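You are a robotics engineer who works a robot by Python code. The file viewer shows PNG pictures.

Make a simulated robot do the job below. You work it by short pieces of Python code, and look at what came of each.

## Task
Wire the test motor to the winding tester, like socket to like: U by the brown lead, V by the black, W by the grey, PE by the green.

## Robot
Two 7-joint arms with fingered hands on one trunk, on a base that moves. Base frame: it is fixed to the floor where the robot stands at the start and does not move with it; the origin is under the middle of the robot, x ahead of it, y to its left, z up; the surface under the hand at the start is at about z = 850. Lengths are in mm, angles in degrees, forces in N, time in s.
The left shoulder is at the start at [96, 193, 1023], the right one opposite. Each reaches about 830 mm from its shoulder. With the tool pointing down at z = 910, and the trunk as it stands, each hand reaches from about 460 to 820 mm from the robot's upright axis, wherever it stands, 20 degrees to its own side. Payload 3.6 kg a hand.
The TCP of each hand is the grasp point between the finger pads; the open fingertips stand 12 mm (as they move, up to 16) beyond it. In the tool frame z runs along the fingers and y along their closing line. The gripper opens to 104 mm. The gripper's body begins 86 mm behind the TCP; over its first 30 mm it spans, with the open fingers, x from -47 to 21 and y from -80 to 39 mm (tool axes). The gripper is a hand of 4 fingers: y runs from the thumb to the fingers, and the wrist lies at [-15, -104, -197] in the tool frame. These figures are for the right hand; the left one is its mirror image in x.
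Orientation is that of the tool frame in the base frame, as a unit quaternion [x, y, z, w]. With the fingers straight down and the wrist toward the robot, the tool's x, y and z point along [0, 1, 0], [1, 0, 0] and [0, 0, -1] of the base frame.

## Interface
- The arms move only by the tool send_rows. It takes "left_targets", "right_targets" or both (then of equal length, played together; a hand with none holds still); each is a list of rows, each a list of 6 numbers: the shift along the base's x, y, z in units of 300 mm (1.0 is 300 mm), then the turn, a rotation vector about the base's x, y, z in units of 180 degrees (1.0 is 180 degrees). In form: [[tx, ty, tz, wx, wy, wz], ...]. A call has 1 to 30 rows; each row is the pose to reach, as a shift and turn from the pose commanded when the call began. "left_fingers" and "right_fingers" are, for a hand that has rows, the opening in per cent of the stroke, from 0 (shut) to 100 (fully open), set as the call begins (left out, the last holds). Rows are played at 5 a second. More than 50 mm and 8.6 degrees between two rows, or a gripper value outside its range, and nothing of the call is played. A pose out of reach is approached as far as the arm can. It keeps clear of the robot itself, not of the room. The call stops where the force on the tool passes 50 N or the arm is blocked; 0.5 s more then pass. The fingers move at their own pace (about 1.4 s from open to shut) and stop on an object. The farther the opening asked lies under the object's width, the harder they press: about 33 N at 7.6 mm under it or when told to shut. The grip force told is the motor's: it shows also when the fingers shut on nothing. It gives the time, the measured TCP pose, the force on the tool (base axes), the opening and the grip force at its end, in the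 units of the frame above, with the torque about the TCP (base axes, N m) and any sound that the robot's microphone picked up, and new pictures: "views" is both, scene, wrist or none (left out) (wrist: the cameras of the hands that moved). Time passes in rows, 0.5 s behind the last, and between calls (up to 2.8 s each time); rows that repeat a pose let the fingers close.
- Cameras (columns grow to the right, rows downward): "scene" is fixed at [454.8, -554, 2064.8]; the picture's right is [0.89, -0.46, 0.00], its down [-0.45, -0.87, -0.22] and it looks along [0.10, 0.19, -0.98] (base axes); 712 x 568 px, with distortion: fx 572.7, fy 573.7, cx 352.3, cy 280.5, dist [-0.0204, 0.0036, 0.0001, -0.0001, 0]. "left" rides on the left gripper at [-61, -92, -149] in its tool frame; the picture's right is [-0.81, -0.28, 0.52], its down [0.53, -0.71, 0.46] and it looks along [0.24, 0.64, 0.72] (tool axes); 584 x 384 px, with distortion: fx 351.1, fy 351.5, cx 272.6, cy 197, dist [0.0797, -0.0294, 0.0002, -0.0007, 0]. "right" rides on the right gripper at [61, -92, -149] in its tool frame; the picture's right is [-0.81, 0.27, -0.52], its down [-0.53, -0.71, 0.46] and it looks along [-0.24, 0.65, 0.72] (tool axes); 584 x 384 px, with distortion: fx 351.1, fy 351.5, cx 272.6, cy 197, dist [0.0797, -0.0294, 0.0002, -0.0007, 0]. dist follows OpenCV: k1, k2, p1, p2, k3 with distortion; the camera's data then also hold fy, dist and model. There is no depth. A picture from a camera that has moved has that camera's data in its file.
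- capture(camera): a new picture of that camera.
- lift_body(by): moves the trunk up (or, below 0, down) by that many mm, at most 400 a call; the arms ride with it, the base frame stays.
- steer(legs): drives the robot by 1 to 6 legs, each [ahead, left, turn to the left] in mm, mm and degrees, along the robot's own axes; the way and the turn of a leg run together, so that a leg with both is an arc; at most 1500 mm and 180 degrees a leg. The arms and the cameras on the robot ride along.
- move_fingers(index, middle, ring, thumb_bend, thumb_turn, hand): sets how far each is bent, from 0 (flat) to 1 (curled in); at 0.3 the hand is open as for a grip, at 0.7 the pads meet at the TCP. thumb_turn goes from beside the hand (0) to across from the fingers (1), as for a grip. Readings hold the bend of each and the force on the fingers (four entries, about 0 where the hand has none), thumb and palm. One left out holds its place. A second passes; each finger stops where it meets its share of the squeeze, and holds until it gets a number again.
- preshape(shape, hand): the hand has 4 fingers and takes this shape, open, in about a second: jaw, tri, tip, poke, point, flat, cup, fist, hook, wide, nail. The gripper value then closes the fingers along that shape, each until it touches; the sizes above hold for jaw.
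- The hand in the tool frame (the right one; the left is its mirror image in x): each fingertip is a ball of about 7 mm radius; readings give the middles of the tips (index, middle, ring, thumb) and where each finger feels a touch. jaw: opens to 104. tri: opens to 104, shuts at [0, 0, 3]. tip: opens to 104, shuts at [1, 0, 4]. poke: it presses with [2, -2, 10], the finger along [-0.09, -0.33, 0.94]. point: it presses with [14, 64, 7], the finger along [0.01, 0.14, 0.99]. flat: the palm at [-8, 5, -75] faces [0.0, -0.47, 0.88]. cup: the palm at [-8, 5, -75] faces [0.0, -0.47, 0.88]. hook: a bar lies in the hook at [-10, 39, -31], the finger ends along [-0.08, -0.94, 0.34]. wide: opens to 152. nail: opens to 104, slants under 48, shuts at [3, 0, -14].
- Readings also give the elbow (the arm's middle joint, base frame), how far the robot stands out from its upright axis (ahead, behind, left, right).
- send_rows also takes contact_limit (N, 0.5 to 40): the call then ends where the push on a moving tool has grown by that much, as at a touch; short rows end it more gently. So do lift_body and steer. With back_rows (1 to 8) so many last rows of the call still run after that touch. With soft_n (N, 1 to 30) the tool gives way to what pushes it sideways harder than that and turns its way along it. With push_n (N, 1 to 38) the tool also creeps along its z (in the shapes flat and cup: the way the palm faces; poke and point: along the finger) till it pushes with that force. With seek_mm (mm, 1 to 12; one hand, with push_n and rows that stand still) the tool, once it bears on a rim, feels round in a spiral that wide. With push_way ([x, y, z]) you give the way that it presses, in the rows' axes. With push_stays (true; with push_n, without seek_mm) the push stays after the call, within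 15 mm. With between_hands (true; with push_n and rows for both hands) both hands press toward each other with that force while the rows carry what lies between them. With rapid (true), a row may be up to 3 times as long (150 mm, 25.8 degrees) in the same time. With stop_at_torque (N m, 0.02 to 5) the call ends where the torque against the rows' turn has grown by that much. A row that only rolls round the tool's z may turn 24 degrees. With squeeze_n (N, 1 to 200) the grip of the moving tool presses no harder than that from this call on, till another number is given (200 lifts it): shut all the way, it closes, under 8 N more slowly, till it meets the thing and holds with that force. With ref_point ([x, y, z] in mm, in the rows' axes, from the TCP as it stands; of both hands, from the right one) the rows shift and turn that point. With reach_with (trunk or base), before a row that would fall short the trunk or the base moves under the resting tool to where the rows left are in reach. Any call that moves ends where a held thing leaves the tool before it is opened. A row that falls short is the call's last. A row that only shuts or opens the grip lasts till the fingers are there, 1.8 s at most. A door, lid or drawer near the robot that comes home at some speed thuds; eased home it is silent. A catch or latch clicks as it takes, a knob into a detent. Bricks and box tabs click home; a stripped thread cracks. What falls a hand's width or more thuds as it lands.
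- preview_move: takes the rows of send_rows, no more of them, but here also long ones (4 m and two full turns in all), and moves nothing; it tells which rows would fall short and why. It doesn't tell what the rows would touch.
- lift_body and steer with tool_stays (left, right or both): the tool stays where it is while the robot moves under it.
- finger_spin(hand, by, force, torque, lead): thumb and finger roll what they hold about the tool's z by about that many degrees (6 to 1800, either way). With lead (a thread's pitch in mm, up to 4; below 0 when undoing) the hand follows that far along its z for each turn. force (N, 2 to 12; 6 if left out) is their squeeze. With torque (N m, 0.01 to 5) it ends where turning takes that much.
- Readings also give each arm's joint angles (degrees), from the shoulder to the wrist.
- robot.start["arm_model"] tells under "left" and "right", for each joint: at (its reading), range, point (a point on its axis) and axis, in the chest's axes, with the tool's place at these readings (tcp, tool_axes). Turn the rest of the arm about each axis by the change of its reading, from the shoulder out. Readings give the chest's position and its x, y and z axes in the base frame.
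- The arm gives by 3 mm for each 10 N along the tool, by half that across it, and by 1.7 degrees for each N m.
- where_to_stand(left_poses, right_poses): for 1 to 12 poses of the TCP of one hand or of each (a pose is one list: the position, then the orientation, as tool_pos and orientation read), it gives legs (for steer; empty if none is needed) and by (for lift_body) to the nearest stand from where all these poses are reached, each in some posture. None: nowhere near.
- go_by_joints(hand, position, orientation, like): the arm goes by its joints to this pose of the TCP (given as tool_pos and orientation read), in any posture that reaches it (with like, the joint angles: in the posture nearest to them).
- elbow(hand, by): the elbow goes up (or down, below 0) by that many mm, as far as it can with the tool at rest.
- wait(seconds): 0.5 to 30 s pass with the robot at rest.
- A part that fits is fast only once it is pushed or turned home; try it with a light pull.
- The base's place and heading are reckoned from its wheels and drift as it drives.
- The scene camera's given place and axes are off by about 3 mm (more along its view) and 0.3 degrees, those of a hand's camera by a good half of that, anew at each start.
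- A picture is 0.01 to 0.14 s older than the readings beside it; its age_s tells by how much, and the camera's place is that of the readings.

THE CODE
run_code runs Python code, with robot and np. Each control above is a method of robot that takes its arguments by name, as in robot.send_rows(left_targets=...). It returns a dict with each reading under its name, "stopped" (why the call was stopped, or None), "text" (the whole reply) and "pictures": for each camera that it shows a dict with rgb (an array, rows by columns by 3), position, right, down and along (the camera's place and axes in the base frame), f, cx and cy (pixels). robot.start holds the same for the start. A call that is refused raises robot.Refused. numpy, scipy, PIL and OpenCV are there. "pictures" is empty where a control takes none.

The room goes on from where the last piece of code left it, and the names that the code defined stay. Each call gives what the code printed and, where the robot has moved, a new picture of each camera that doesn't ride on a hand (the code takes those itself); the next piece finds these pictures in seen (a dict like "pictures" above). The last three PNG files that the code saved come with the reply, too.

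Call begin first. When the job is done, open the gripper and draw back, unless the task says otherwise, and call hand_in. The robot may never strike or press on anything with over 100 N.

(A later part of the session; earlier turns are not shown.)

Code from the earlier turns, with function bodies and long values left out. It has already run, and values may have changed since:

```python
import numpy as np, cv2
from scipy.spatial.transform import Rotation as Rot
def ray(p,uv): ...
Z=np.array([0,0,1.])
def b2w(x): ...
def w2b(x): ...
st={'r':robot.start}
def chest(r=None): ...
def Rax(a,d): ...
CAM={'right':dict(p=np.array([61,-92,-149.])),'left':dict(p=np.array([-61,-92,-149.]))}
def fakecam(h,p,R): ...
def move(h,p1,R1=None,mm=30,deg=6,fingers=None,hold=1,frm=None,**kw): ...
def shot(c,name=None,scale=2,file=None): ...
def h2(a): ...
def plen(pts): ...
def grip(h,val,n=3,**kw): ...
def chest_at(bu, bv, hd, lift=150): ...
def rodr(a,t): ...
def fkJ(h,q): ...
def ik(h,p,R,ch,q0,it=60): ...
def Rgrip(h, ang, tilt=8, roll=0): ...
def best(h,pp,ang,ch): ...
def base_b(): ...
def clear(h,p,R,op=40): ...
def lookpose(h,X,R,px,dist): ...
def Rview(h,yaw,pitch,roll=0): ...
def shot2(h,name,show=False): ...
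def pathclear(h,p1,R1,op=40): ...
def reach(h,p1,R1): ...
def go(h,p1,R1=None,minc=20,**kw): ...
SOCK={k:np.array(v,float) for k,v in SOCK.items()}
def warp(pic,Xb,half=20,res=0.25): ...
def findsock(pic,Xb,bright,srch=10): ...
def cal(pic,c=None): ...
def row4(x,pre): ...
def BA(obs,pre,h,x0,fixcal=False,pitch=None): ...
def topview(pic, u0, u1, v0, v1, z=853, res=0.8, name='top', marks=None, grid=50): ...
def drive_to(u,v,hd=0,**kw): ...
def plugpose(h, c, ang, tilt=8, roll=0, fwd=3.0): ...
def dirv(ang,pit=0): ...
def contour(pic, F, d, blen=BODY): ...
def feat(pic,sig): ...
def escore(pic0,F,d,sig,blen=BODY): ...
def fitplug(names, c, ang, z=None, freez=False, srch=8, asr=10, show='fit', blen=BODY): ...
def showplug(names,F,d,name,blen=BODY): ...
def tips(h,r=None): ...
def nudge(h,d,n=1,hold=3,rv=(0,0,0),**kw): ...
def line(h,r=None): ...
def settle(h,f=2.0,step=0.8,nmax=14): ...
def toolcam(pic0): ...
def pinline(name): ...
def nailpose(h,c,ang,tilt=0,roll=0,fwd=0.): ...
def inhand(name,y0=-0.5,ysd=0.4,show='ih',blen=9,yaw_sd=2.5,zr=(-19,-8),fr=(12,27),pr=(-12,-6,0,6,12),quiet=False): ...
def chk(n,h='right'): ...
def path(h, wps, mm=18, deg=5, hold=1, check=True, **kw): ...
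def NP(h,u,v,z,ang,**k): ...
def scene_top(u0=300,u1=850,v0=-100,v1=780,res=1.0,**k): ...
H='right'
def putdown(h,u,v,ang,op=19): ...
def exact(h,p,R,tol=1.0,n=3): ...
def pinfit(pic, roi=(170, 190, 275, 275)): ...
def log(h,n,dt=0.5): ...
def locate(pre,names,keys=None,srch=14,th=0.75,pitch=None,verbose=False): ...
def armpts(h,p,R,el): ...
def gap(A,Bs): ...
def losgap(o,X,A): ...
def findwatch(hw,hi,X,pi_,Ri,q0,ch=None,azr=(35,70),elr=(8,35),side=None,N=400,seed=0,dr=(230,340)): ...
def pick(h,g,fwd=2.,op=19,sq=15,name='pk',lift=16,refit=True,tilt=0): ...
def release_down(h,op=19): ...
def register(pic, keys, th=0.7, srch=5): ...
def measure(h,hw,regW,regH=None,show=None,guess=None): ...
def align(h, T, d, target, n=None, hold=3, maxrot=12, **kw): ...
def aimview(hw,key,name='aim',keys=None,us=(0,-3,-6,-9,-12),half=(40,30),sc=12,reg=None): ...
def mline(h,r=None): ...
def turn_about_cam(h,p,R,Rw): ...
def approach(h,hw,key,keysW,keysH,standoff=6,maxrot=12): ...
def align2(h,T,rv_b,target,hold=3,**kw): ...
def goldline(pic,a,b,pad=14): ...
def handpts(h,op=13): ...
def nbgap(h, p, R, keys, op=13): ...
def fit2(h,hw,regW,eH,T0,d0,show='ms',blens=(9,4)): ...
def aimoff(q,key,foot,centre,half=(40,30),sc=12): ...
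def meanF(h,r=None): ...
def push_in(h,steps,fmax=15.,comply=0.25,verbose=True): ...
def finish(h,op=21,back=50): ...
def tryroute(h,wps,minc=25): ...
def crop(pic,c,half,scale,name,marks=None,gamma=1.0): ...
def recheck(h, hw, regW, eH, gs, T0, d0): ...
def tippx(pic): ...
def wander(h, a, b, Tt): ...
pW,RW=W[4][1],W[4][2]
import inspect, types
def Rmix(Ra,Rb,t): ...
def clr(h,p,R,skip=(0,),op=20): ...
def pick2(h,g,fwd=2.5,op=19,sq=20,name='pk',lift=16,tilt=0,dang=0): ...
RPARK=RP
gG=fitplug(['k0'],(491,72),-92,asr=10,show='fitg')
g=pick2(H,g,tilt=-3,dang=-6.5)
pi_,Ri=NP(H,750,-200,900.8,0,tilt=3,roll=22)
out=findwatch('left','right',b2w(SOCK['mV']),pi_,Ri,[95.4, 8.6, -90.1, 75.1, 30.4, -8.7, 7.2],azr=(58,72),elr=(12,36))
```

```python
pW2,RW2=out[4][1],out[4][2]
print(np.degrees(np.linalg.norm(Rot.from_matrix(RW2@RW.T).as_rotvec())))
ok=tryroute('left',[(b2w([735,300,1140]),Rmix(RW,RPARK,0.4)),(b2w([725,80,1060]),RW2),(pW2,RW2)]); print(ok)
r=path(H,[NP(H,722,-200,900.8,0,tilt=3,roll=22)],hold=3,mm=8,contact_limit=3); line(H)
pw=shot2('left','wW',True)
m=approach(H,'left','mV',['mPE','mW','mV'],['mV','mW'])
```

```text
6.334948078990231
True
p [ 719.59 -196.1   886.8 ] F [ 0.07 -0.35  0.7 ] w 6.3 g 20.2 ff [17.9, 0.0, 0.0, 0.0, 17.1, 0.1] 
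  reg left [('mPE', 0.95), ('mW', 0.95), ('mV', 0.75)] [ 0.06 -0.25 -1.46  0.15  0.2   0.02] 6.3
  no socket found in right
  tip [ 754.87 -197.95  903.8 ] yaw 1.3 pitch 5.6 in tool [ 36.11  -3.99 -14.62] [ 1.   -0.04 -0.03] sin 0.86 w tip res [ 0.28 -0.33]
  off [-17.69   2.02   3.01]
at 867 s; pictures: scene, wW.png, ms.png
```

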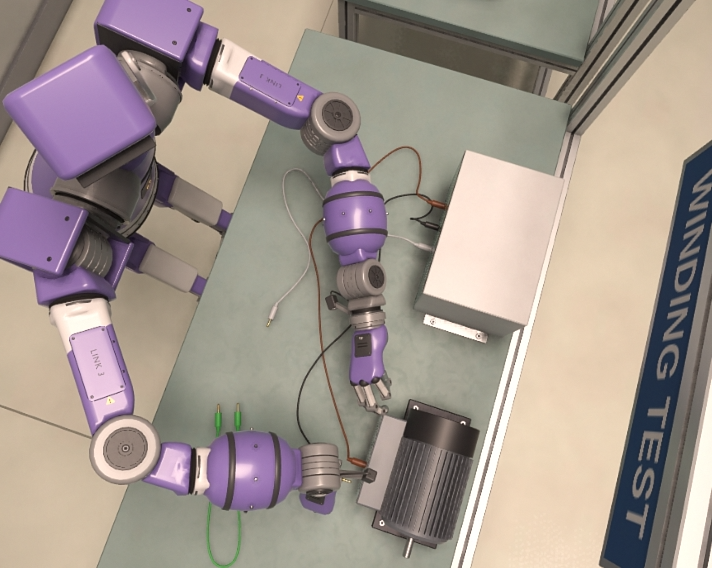

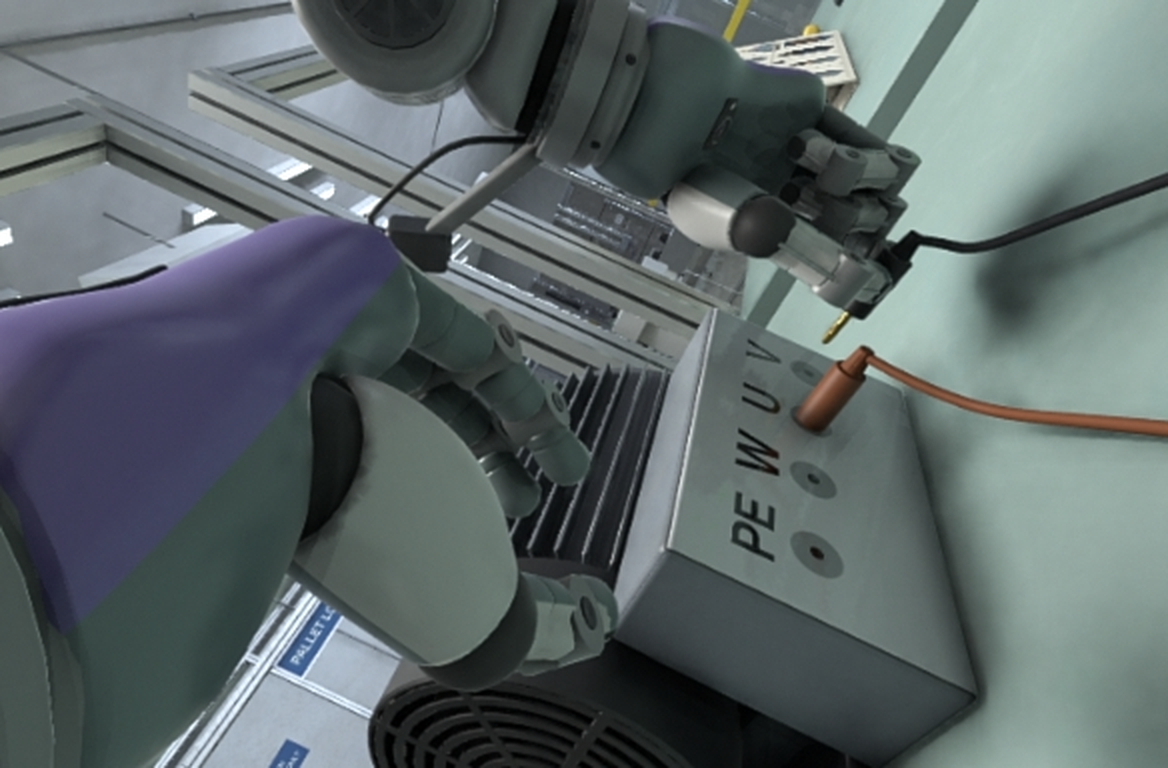

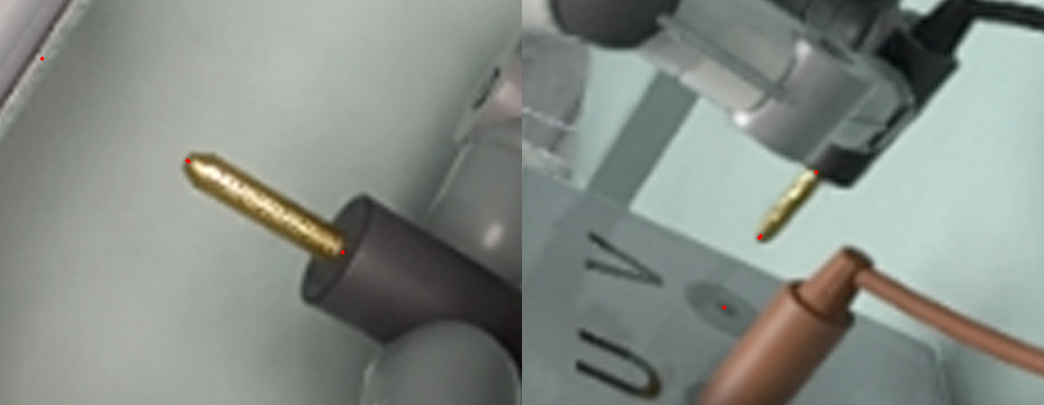

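```python
regW,eH,T,d,gs=m
T2,d2=fit2(H,'left',regW,eH,T,d)
db=w2b(d2); yaw=np.degrees(np.arctan2(db[1],db[0])); pit=np.degrees(np.arcsin(db[2])); print(w2b(T2),yaw,pit)
print(st['r']['right_fingertips'], [w2b(x) for x in tips(H)])
```

```text
8.273 [ 755.45 -198.04  903.49    0.85    3.99]
   8.272 [ 755.45 -198.05  903.47    0.84    3.98]
   8.272 [ 755.47 -198.07  903.44    0.74    3.82]
   8.272 [ 755.47 -198.08  903.42    0.68    3.77]
[ 755.45 -198.04  903.49] 0.8524891339076035 3.9909197811931714
[[3.9, 8.8, -14.7], [-8.0, -2.5, -58.3], [-25.2, -4.4, -66.1], [4.1, -11.6, -15.3]] [array([656.45, 368.54, 897.42]), array([650.7 , 354.31, 941.41]), array([639.22, 340.93, 948.45]), array([642.94, 381.46, 905.62])]
at 867 s; pictures: ms.png
```

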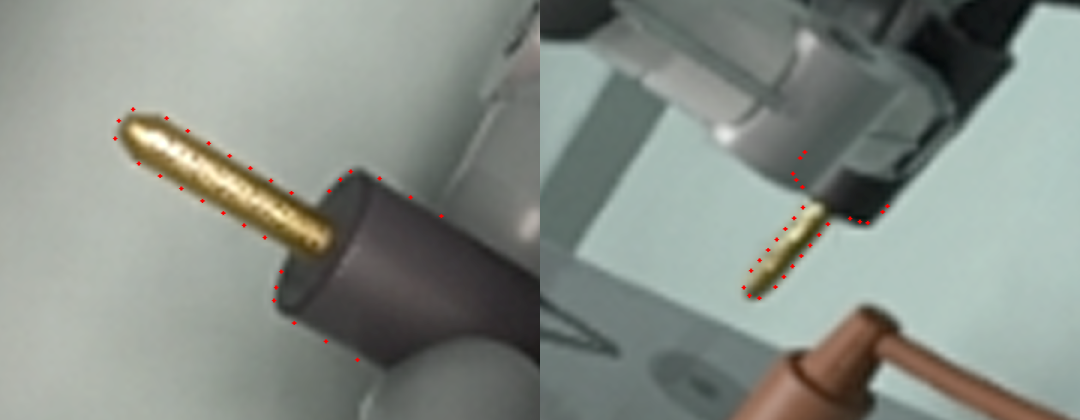

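```python
r=align2(H,T2,[0,2.0,-yaw],SOCK['mV']-[4,0,0],contact_limit=3); line(H)
q=aimview('left','mV',keys=['mPE','mW','mV'],us=(0,-2,-4,-6))
m2=measure(H,'left',q,eH,None,gs)
```

```text
p [ 731.83 -196.77  885.8 ] F [0.07 0.5  0.6 ] w 6.3 g 20.6 ff [17.9, 0.0, 0.0, 0.0, 17.1, 0.0] 
  reg left [('mPE', 0.95), ('mW', 0.93)] [ 0.76 -0.4  -1.17  0.06  0.05 -0.04] 3.7
  tip [ 763.7  -200.54  900.47] yaw -0.2 pitch 2.0 in tool [ 32.22  -2.37 -14.19] [ 1.   -0.02 -0.01] sin 0.87 w tip res [ 3.36 -4.26]
at 869 s; pictures: scene, aim.png
```

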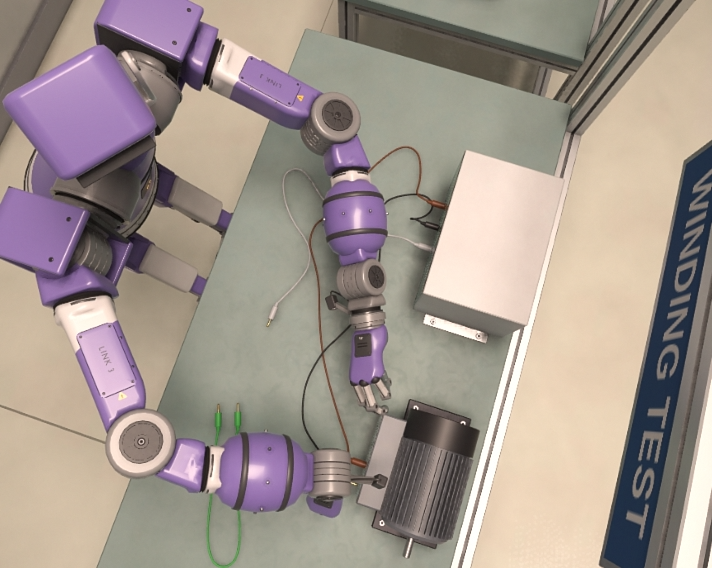

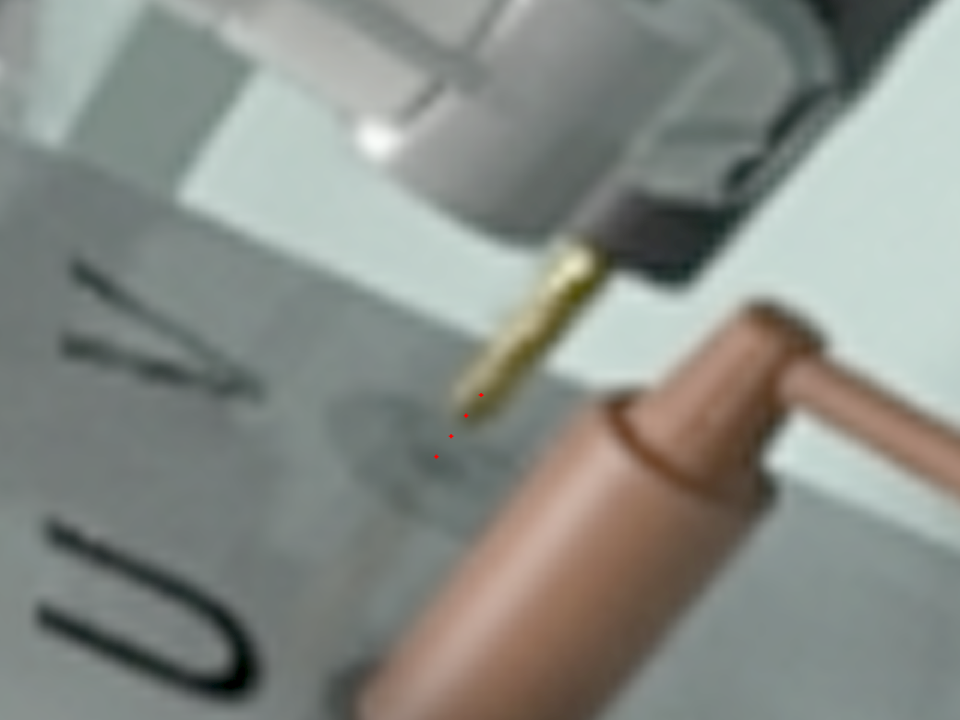

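```python
s=push_in(H,[[2,0,0]]*4,fmax=3.5)
q=aimview('left','mV',us=(0,-2,-4,-6),reg=q)
```

```text
[2. 0. 0.] p [ 736.29 -196.52  886.3 ] F [-0.15  0.08 -0.3 ] T [-0.03 -0.01  0.  ] w 6.7 g 20.2 
[4. 0. 0.] p [ 735.79 -196.17  885.7 ] F [-0.57 -0.07 -0.6 ] T [ 0.   -0.06  0.01] w 6.6 g 19.8 
[6. 0. 0.] p [ 739.11 -196.36  885.7 ] F [-0.28 -0.41  0.11] T [-0.01 -0.01  0.02] w 7.3 g 20.2 
[8. 0. 0.] p [ 740.61 -197.54  886.6 ] F [-0.49 -0.01 -0.13] T [ 0.01 -0.06  0.01] w 7.4 g 20.0
at 872 s; pictures: scene, aim.png
```

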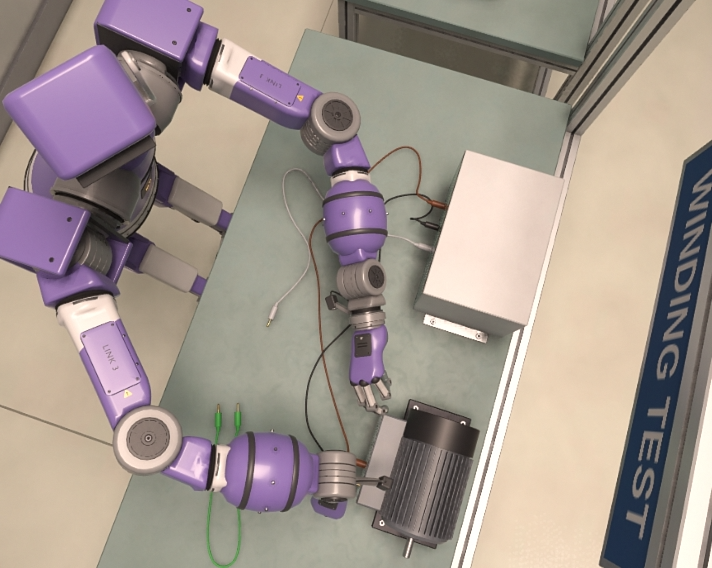

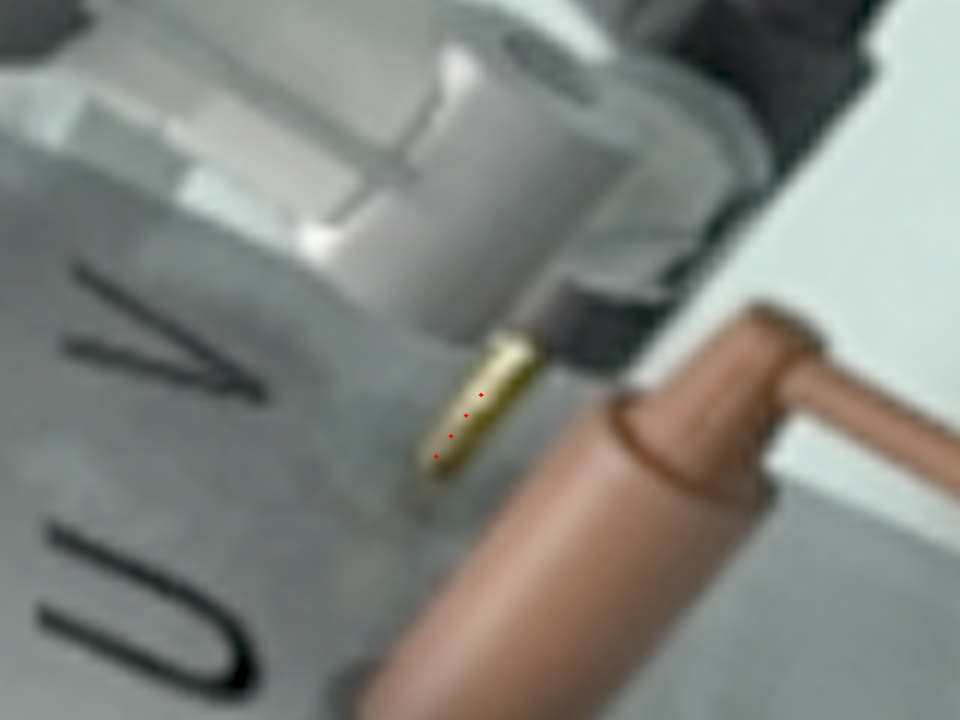

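```python
s=push_in(H,[[2,0,0]]*6+[[1.3,0,0]]*10,fmax=16); print(s); line(H); print(st['r'].get('right_touch'))
q=aimview('left','mV',us=(0,-2,-4,-6),reg=q)
```

```text
[2. 0. 0.] p [ 741.17 -197.54  886.7 ] F [-2.6  -0.31 -0.28] T [-0.01 -0.02 -0.05] w 6.8 g 20.2 
[4. 0. 0.] p [ 742.66 -197.17  885.4 ] F [-5.7  -0.2  -0.28] T [ 0.02 -0.09 -0.05] w 6.8 g 19.9 
[6. 0. 0.] p [ 743.43 -196.95  885.7 ] F [-8.63 -0.05  0.44] T [ 0.01 -0.12 -0.03] w 6.8 g 20.1 
[8. 0. 0.] p [ 742.87 -197.53  885.2 ] F [-11.67  -0.27   0.54] T [ 0.02 -0.14 -0.07] w 6.8 g 20.0 
[10.  0.  0.] p [ 748.66 -196.63  886.1 ] F [-10.23   0.69   0.91] T [-0.01 -0.11  0.  ] w 7.2 g 20.0 
[12.  0.  0.] p [ 749.57 -195.56  886.8 ] F [-8.81  1.09  1.5 ] T [-0.03 -0.07  0.  ] w 7.2 g 20.1 
[13.3   0.27  0.38] p [ 751.35 -196.89  886.7 ] F [-9.78  1.06  1.17] T [-0.03 -0.16 -0.04] w 7.2 g 19.1 
[14.6   0.54  0.67] p [ 751.92 -197.02  886.8 ] F [-10.84   1.98   0.8 ] T [-0.01 -0.13 -0.08] w 7.2 g 19.9 
[15.9   1.03  0.67] p [ 751.56 -196.67  887.4 ] F [-12.51   1.43   1.25] T [-0.03 -0.15 -0.09] w 7.2 g 19.7 
[17.2   1.39  0.98] p [ 754.67 -195.94  887.9 ] F [-11.01   0.53   1.03] T [-0.01 -0.12 -0.05] w 7.3 g 20.3 snap
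True
p [ 754.67 -195.94  887.9 ] F [-8.63  0.77 -0.2 ] w 7.3 g 20.3 ff [17.9, 0.0, 0.0, 0.0, 18.3, 0.1] 
[[2.5, 4.8, -13.4], None, None, [3.0, -7.3, -13.5]]
at 879 s; pictures: scene, aim.png
```

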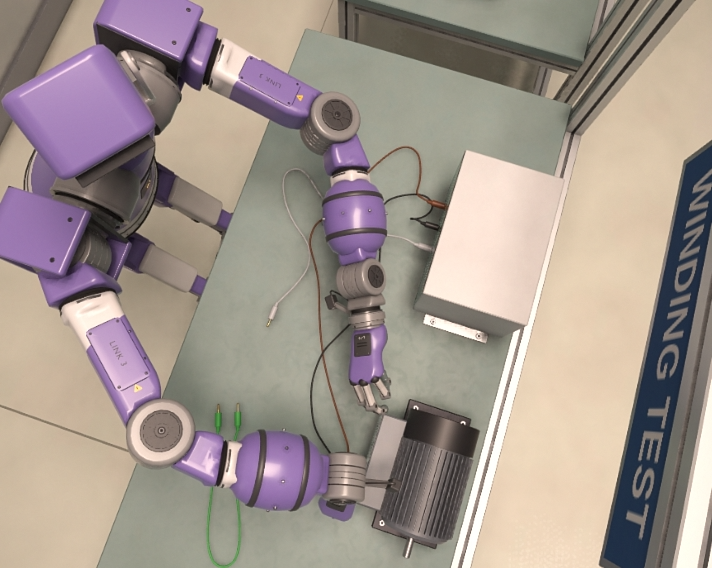

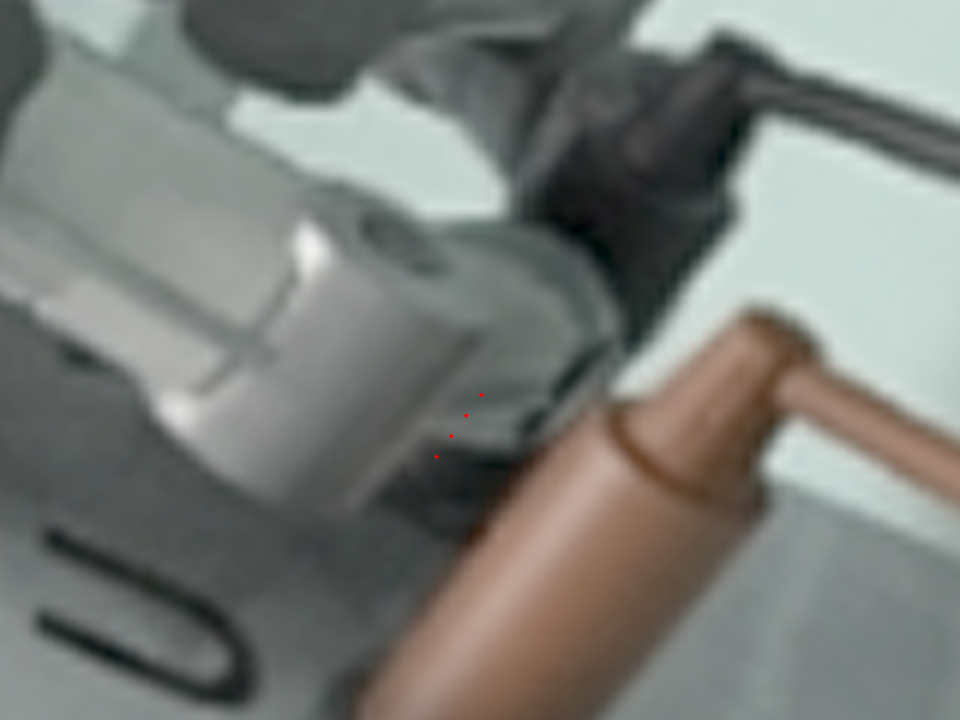

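```python
finish(H)
pw=shot2('left','w1',True); ph=shot2(H,'h1',True)
```

```text
seated 756.2 [-12.96   1.49   2.26]
pull 753.7 [ 4.27  1.22 -0.25] None
again 755.8 [-5.73  1.4   1.29]
p [ 756.49 -194.51  887.4 ] F [-0.78  0.63 -0.2 ] w 22.8 g 0.1 ff [0.0, 0.0, 0.0, 0.1, 0.1, 0.1] 
p [ 745.77 -205.28  908.9 ] F [ 0.15 -0.71  0.5 ] w 22.8 g 0.1 ff [0.0, 0.0, 0.1, 0.0, 0.0, 0.1]
at 892 s; pictures: scene, w1.png, h1.png
```

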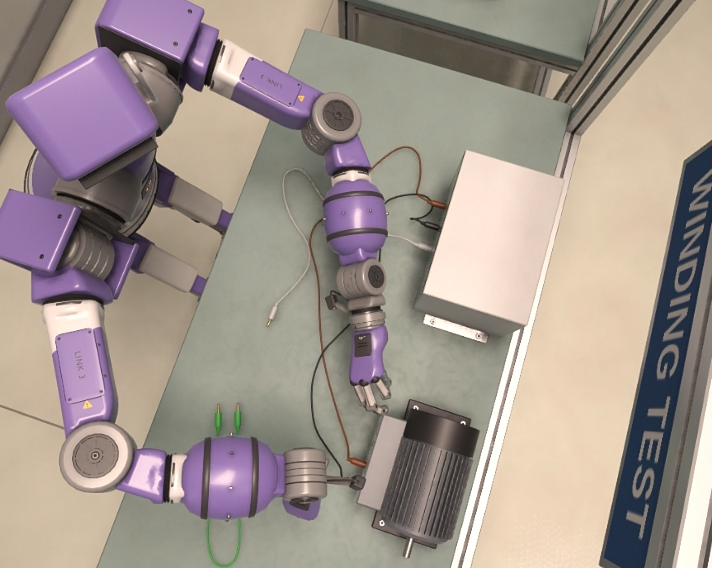

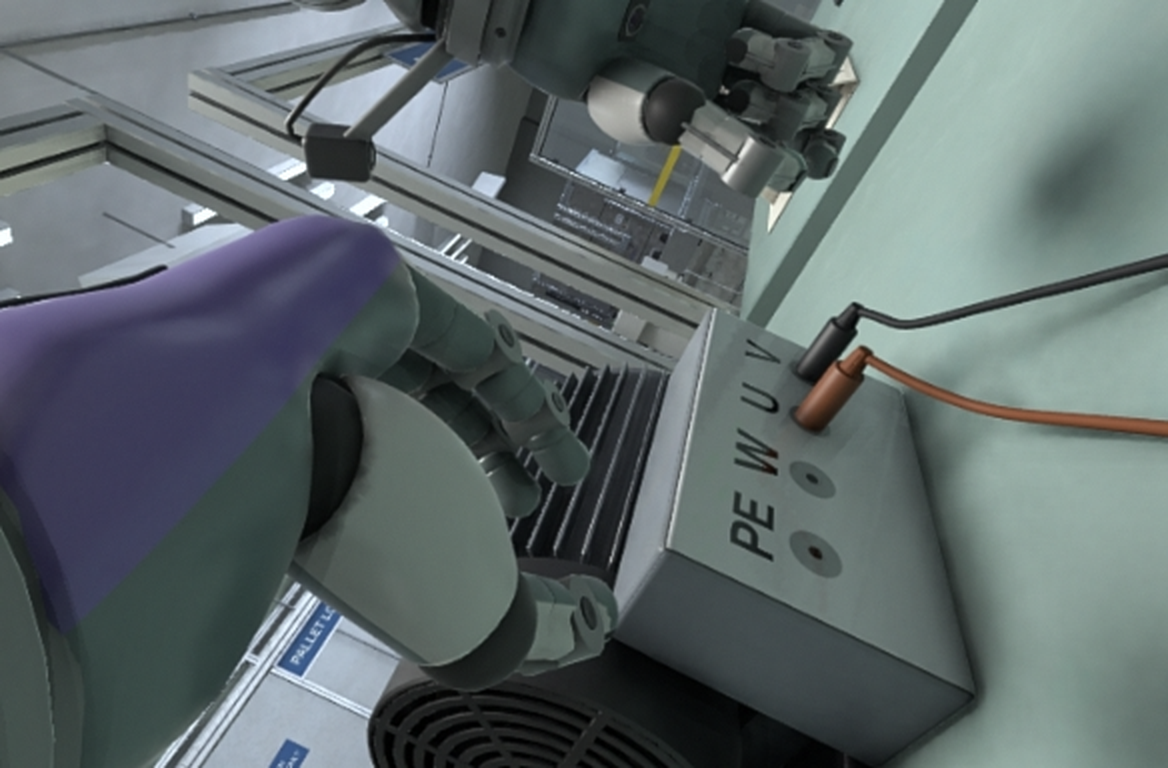

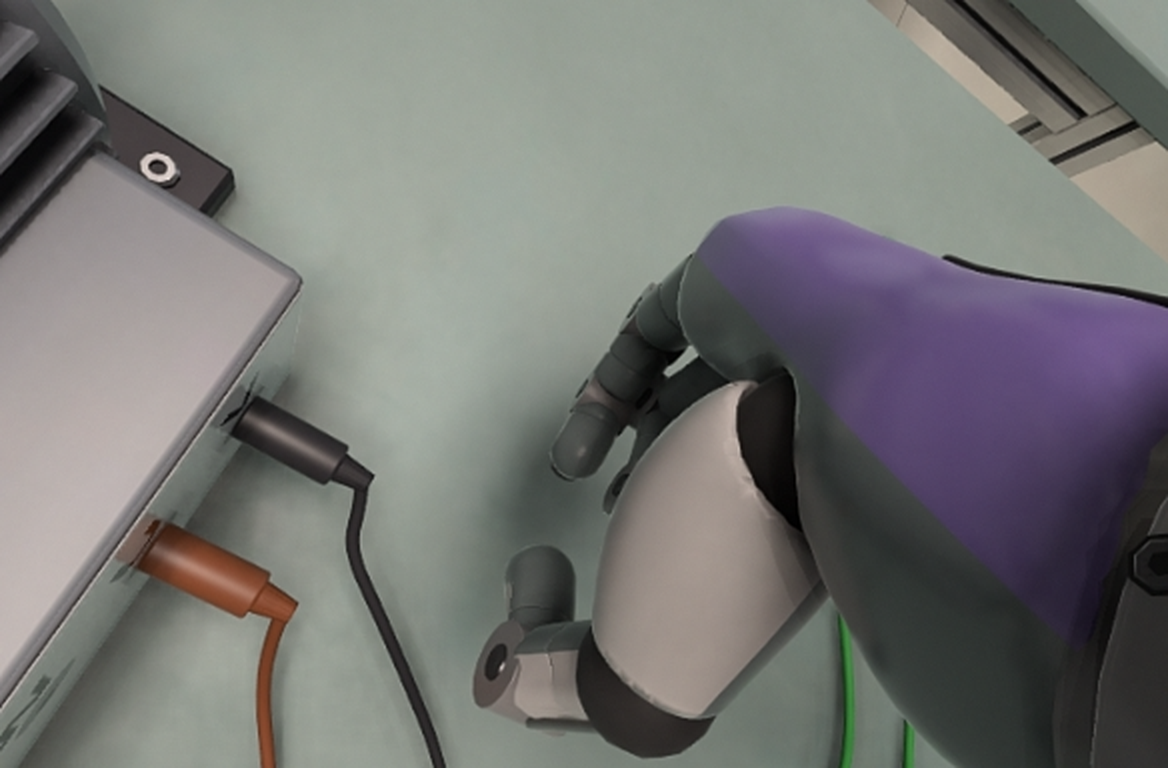

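```python
ok=tryroute('left',[(b2w([725,80,1060]),RW2),(b2w([735,300,1140]),Rmix(RW,RPARK,0.4)),(b2w([680,450,1160]),Rmix(RW,RPARK,0.7))]); print(ok)
r=grip(H,19,2)
r=path(H,[NP(H,650,-170,975,0),NP(H,570,-40,965,-50),NP(H,500,80,930,-88),NP(H,494,100,900,-93)],hold=3)
line(H); print(st['r']['right_joint angles'])
shot2(H,'g0',True); g=fitplug(['g0'],gG[:2],gG[3],asr=5)
```

```text
True
p [494.87 103.11 886.7 ] F [-0.29  0.28  0.2 ] w 18.8 g 0.1 ff [0.1, 0.1, 0.1, 0.0, 0.1, 0.1] 
[116.3, 34.8, -115.0, 107.9, -59.8, 79.2, 65.9]
plug [493.76  71.24 857.   -92.62] score 3.0
at 905 s; pictures: scene, g0.png, fit.png
```

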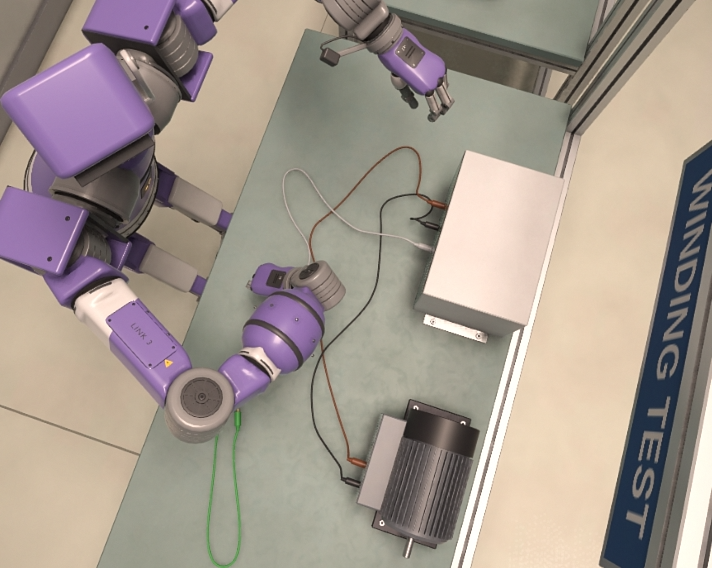

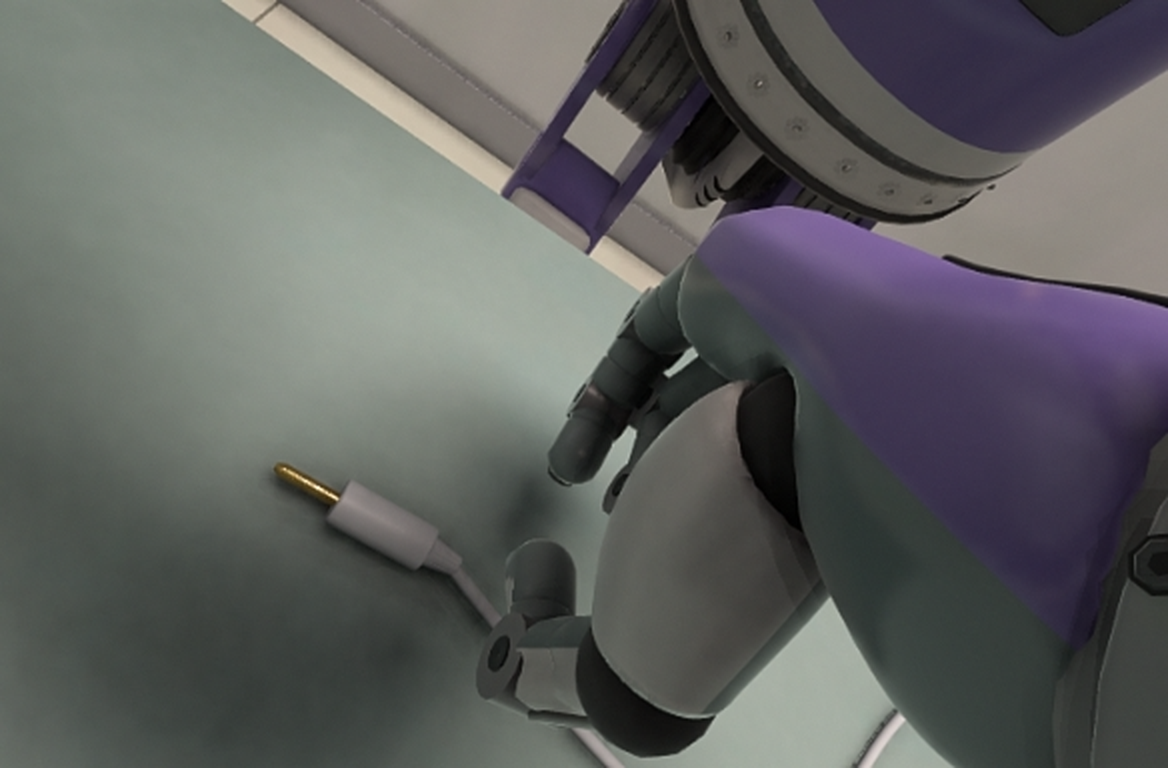

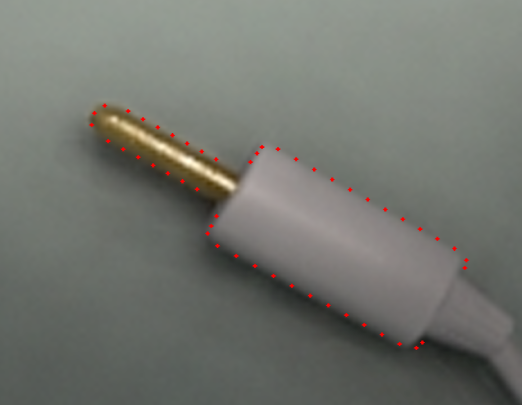

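```python
g=pick2(H,g,fwd=2.5)
for ro in (-10,-15,-20,-25):
    p,R=NP(H,756,-123.4,900.8,0,tilt=3,roll=ro); qq,e,mg,el=ik(H,p,R,chest(),[119.5, 62.1, -115.2, 83.8, -101.1, 72.7, -64.1])
    print(ro,clr(H,p,R),nbgap(H,p,R,['mU'],op=6),nbgap(H,p,R,['mU'],op=21),qq.round(),round(e,1),round(mg))
```

```text
plug [494.22  72.24 857.   -92.7 ] score 3.14
p [493.83  76.51 842.  ] F [ 0.78 -0.77  2.3 ] w 20.1 g 0.0 ff [1.1, 0.1, 0.0, 0.0, 0.7, 0.0] 
   tipz [855.84 857.17] [[5.4, 14.7, -7.0], None, None, [2.2, -17.2, -6.9]] off [0.65 0.59 2.  ]
p [494.89  77.15 857.3 ] F [ 0.36 -0.63  0.1 ] w 8.7 g 5.5 ff [3.3, 0.0, 0.0, 0.1, 3.4, 0.0] 
p [494.96  77.22 857.1 ] F [ 0.49  0.36 -0.7 ] w 7.6 g 20.3 ff [16.6, 0.0, 0.0, 0.0, 16.5, 0.0] 
    [[3.9, 6.6, -12.3], None, None, [3.0, -6.8, -15.6]]
-10 (-0.6, (5, 2)) [np.float64(1.8)] [np.float64(-0.7)] [ 114.   33. -117.   72. -119.   94.  -43.] 0.0 21
-15 (0.1, (15, 2)) [np.float64(4.3)] [np.float64(2.6)] [ 113.   30. -119.   71. -120.   96.  -42.] 0.0 19
-20 (-1.7, (15, 2)) [np.float64(6.9)] [np.float64(5.7)] [ 113.   27. -122.   69. -122.   99.  -40.] 0.0 16
-25 (-2.2, (15, 2)) [np.float64(9.5)] [np.float64(8.4)] [ 112.   24. -124.   66. -123.  101.  -39.] 0.0 14
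at 918 s; pictures: scene, pk2.png
```

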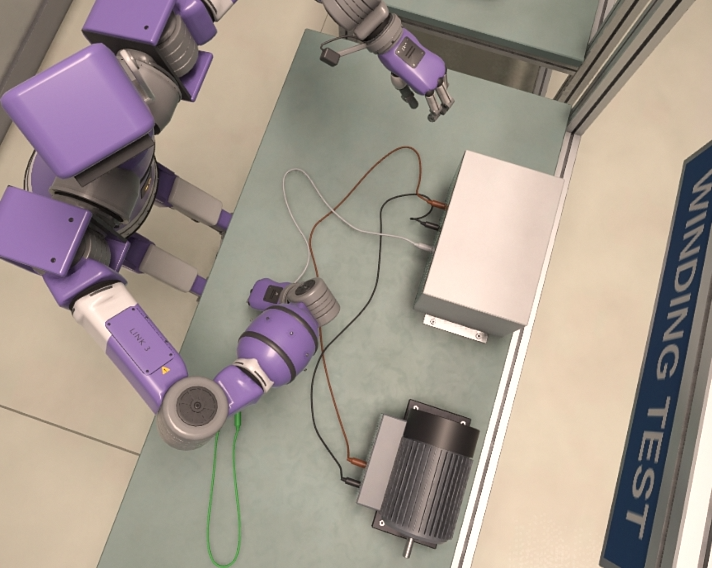

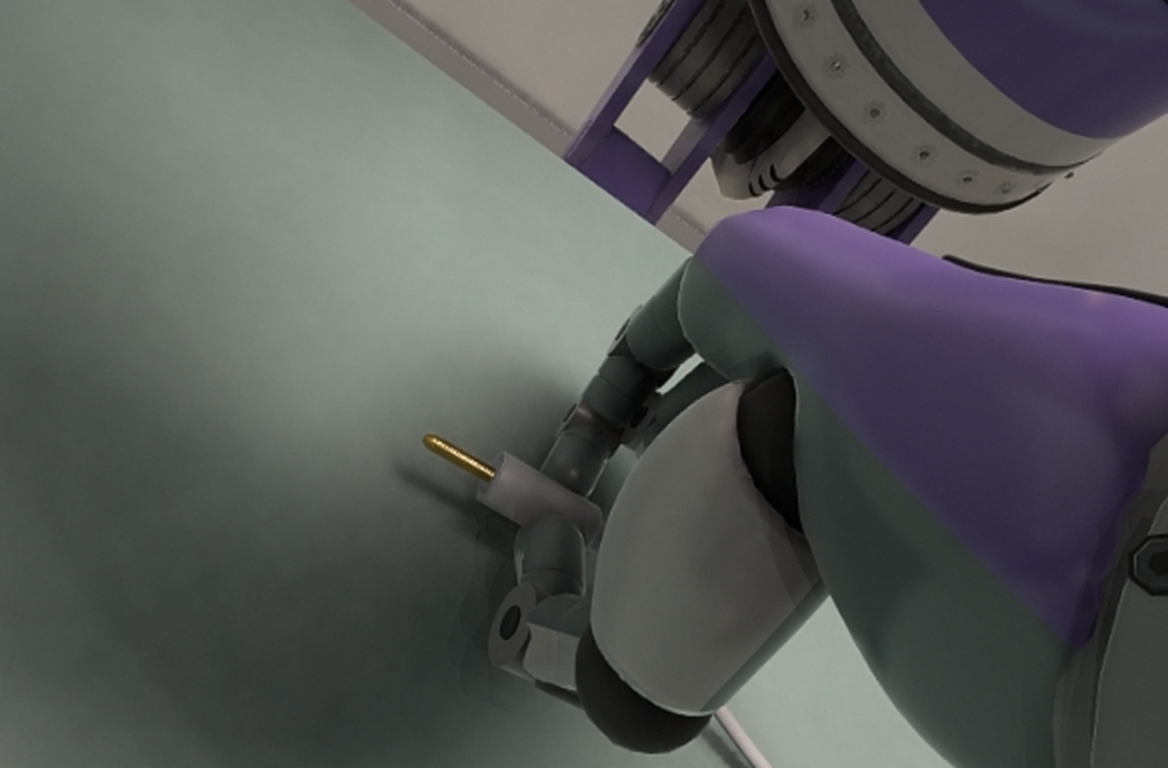

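```python
r=path(H,[NP(H,497,65,905,-92),NP(H,530,0,915,-70),NP(H,580,-90,915,-40),NP(H,615,-165,915,-15),NP(H,650,-140,910,-3,tilt=2,roll=-12),NP(H,690,-123.4,902,0,tilt=3,roll=-20)],hold=2,mm=16); line(H)
print(st['r']['right_joint angles'])
pi_,Ri=NP(H,750,-123.4,900.8,0,tilt=3,roll=-20)
out=findwatch('left','right',b2w(SOCK['mW']),pi_,Ri,[95.4, 8.6, -90.1, 75.1, 30.4, -8.7, 7.2],azr=(50,72),elr=(5,25),dr=(230,400))
scene_top(300,850,-300,560); shot2(H,'c0',True)
```

```text
p [ 686.67 -127.02  889.7 ] F [ 0.35 -0.07 -0.1 ] w 7.3 g 20.0 ff [18.0, 0.0, 0.0, 0.0, 17.4, 0.0] 
[120.3, 32.8, -131.1, 89.6, -116.1, 100.8, -26.6]
worker [ 113.24   27.89 -122.1    70.35 -121.29   99.2   -39.43] 0 16 [ 516.24 -100.35 1181.97] (np.float64(4.3), (15, 2))
at 924 s; pictures: scene, top.png, c0.png
```

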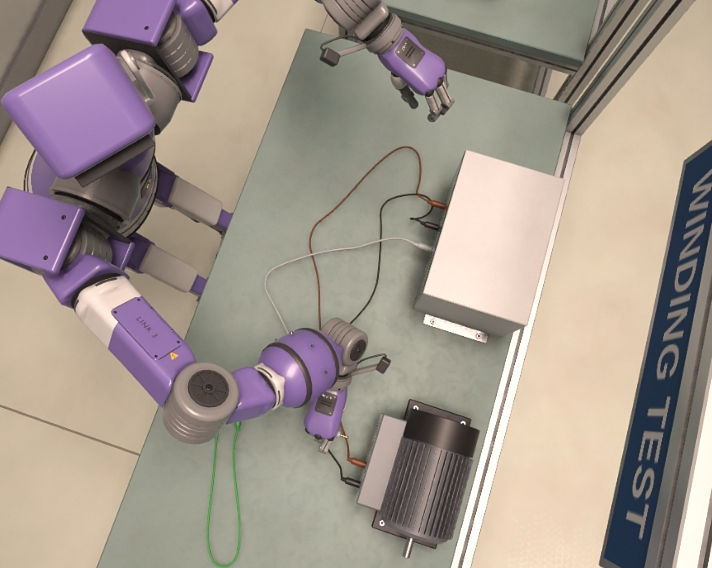

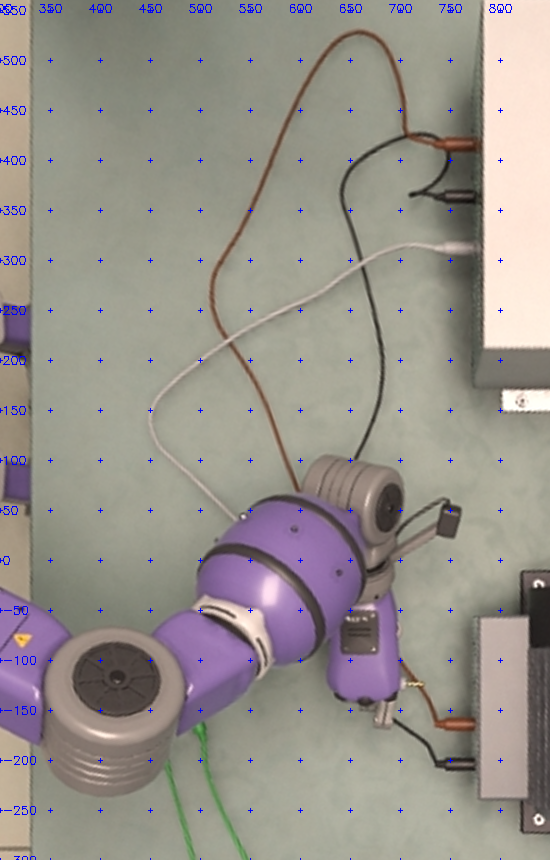

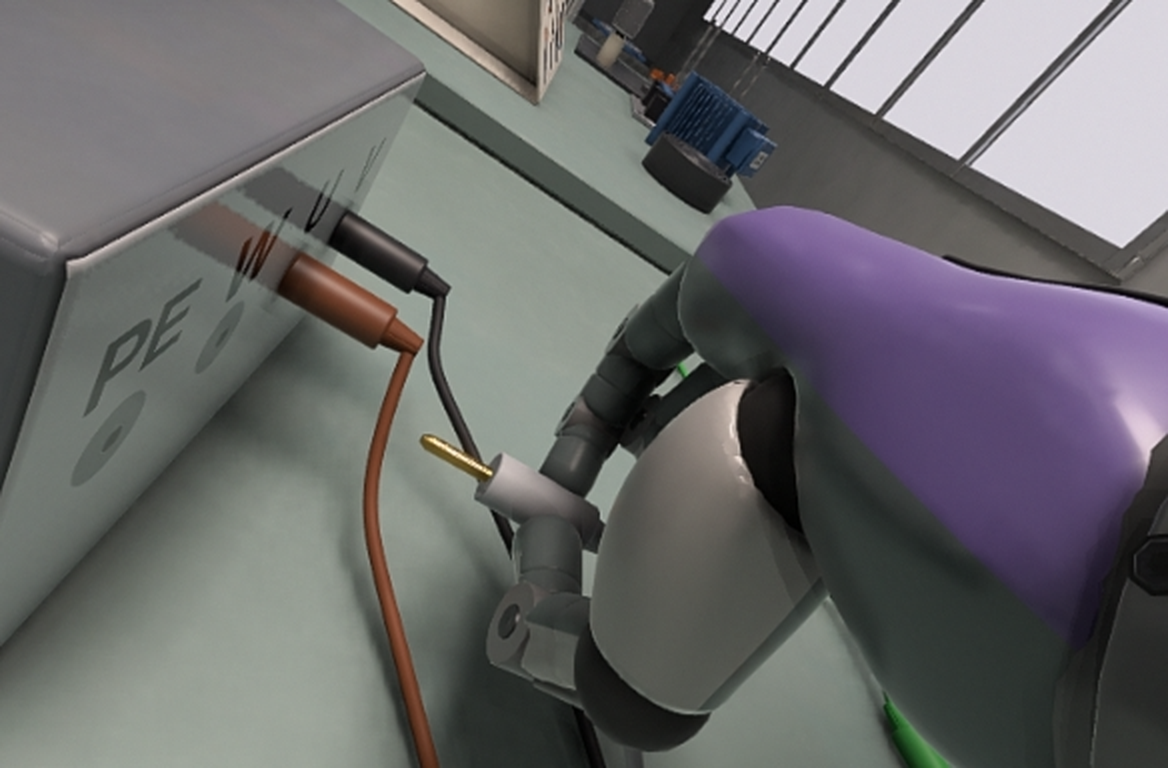

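```python
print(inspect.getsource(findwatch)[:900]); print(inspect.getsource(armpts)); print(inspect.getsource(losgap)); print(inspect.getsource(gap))
def findwatch2(hw,hi,X,posesI,q0s,qi0,azr=(50,78),elr=(0,30),dr=(230,480),N=30000,seed=0,ch=None,minc=22,ming=30,minlos=2,nmax=60,side=1):
    rng=np.random.default_rng(seed); ch=ch or chest(); As=[]
    for p,R in posesI:
        qi,e,mg,eli=ik(hi,p,R,ch,qi0); As.append(armpts(hi,p,R,eli))
    A=sum(As,[]); out=[]; cnt=np.zeros(6,int); fc=fakecam(hw,np.zeros(3),np.eye(3))
    for i in range(N):
        az=rng.uniform(*azr); el=rng.uniform(*elr); D=rng.uniform(*dr); px=np.array([rng.uniform(60,530),rng.uniform(45,335)])
        if px[0]<335 and px[1]>80: continue
        if hw=='right': px[0]=545-px[0]
        w=b2w([np.cos(np.radians(az))*np.cos(np.radians(el)),-side*np.sin(np.radians(az))*np.cos(np.radians(el)),-np.sin(np.radians(el))])
        rt=ray(fc,px)
        R=Rot.align_vectors([w,-Z],[rt,[0,0,1.]],weights=[1e6,1])[0].as_matrix(); ro=rng.uniform(-130,130); R=Rax(w,ro)@R
        o=X-w*D; p=o-R@CAM[hw]['p']; c=clear(hw,p,R)[0]; cnt[0]+=1
        if c<minc: continue
        cnt[1]+=1; lg=losgap(o,X,As[0])
        if lg<minlos: continue
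        cnt[2]+=1
        if gap([(p+R@a,b) for a,b in handpts(hw)],A)<ming: continue
        cnt[3]+=1
        for q0 in q0s:
            q,e,mg,elw=ik(hw,p,R,ch,q0,it=35)
            if e<1 and mg>8: break
        else: continue
        cnt[4]+=1; g=gap(armpts(hw,p,R,elw),A)
        if g<ming: continue
        cnt[5]+=1
        out.append((min(g,60)/60+min(c,50)/50+min(mg,25)/25-D/120+min(lg,8)/16,p,R,q,(round(az),round(el),round(D),round(ro),px.round(),round(g),float(c),round(mg),round(lg))))
        if len(out)>=nmax: break
    out.sort(key=lambda a:-a[0]); print(cnt)
    for a in out[:8]: print(w2b(a[1]).round(),a[3].round(),a[4])
    return out
import time; t0=time.time()
PI=[NP(H,u,-123.4,900.8,0,tilt=3,roll=-20) for u in (735,756,700)]
out=findwatch2('left','right',b2w(SOCK['mW']),PI,[[95.4, 8.6, -90.1, 75.1, 30.4, -8.7, 7.2]],st['r']['right_joint angles'],N=12000); print(time.time()-t0)
```

```text
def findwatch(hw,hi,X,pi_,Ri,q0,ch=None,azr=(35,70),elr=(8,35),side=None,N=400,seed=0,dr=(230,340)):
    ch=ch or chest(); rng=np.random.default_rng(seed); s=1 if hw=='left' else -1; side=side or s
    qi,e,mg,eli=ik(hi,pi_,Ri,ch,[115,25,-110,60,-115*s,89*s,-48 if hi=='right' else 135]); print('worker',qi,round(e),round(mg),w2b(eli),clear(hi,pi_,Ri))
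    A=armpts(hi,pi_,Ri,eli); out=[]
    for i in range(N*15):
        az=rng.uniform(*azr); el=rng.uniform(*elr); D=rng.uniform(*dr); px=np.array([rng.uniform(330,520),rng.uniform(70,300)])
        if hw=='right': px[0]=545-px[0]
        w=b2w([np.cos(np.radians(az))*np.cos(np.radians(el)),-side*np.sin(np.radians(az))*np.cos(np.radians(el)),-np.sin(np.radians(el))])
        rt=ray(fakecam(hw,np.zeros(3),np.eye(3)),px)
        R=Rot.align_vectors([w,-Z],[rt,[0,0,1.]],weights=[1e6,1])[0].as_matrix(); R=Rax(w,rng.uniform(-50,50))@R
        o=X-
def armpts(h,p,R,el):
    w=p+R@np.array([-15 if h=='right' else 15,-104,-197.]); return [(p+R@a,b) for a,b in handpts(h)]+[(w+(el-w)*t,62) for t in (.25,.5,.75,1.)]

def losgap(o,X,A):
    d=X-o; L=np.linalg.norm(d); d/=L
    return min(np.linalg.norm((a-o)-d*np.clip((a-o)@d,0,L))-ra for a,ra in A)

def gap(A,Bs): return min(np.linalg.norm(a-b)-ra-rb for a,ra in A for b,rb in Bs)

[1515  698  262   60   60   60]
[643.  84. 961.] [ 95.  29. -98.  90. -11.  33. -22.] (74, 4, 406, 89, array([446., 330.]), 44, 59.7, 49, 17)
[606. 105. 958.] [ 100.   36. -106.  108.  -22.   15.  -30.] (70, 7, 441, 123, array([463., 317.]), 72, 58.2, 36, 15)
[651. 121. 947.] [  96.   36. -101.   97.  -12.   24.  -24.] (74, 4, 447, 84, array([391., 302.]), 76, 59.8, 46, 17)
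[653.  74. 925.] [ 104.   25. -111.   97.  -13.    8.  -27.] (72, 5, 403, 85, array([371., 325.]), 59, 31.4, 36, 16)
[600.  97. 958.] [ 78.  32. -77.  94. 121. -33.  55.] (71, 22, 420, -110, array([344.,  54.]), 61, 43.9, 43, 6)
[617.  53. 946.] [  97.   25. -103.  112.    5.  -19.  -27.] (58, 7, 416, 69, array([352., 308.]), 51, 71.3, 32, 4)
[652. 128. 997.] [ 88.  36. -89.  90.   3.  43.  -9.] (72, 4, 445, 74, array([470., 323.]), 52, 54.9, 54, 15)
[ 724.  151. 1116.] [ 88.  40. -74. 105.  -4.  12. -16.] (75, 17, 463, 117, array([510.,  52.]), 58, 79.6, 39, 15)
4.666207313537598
at 924 s; pictures: none, as the robot has not moved
```

```python
out=findwatch2('left','right',b2w(SOCK['mW']),PI,[[95.4, 8.6, -90.1, 75.1, 30.4, -8.7, 7.2]],st['r']['right_joint angles'],N=80000,dr=(260,385),azr=(52,76),elr=(2,28),seed=2,nmax=50)
```

```text
[13962  6169  2592    50    50    50]
[701.  45. 876.] [  98.   12. -115.   67.   50.   17.   96.] (67, 15, 341, -63, array([354., 144.]), 58, 23.2, 32, 7)
[725.  23. 915.] [ 80.  12. -77.  67. 108. -16.  41.] (74, 23, 326, -105, array([358., 221.]), 46, 24.5, 35, 7)
[644.  20. 925.] [  94.   18. -103.  100.   -3.  -13.  -29.] (60, 3, 369, 75, array([354., 309.]), 46, 41.5, 41, 7)
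[717.  24. 920.] [ 74.  14. -75.  73.  95.  -7.  47.] (69, 20, 336, -107, array([342., 235.]), 46, 30.8, 37, 5)
[604.   6. 932.] [  93.   18. -105.  103.  -11.  -11.  -35.] (59, 4, 368, 103, array([442., 335.]), 54, 35.1, 41, 5)
[714.  30. 896.] [  96.   10. -112.   63.   51.   21.   94.] (67, 17, 334, -71, array([339., 186.]), 41, 25.4, 33, 7)
[641.  45. 951.] [ 90.  26. -97. 101. -15.   1. -30.] (66, 4, 384, 102, array([408., 279.]), 33, 56.4, 43, 11)
[648.  74. 904.] [ 82.  19. -78.  72. 120. -40.  22.] (72, 22, 368, -82, array([334.,  65.]), 65, 24.7, 42, 7)
at 924 s; pictures: none, as the robot has not moved
```

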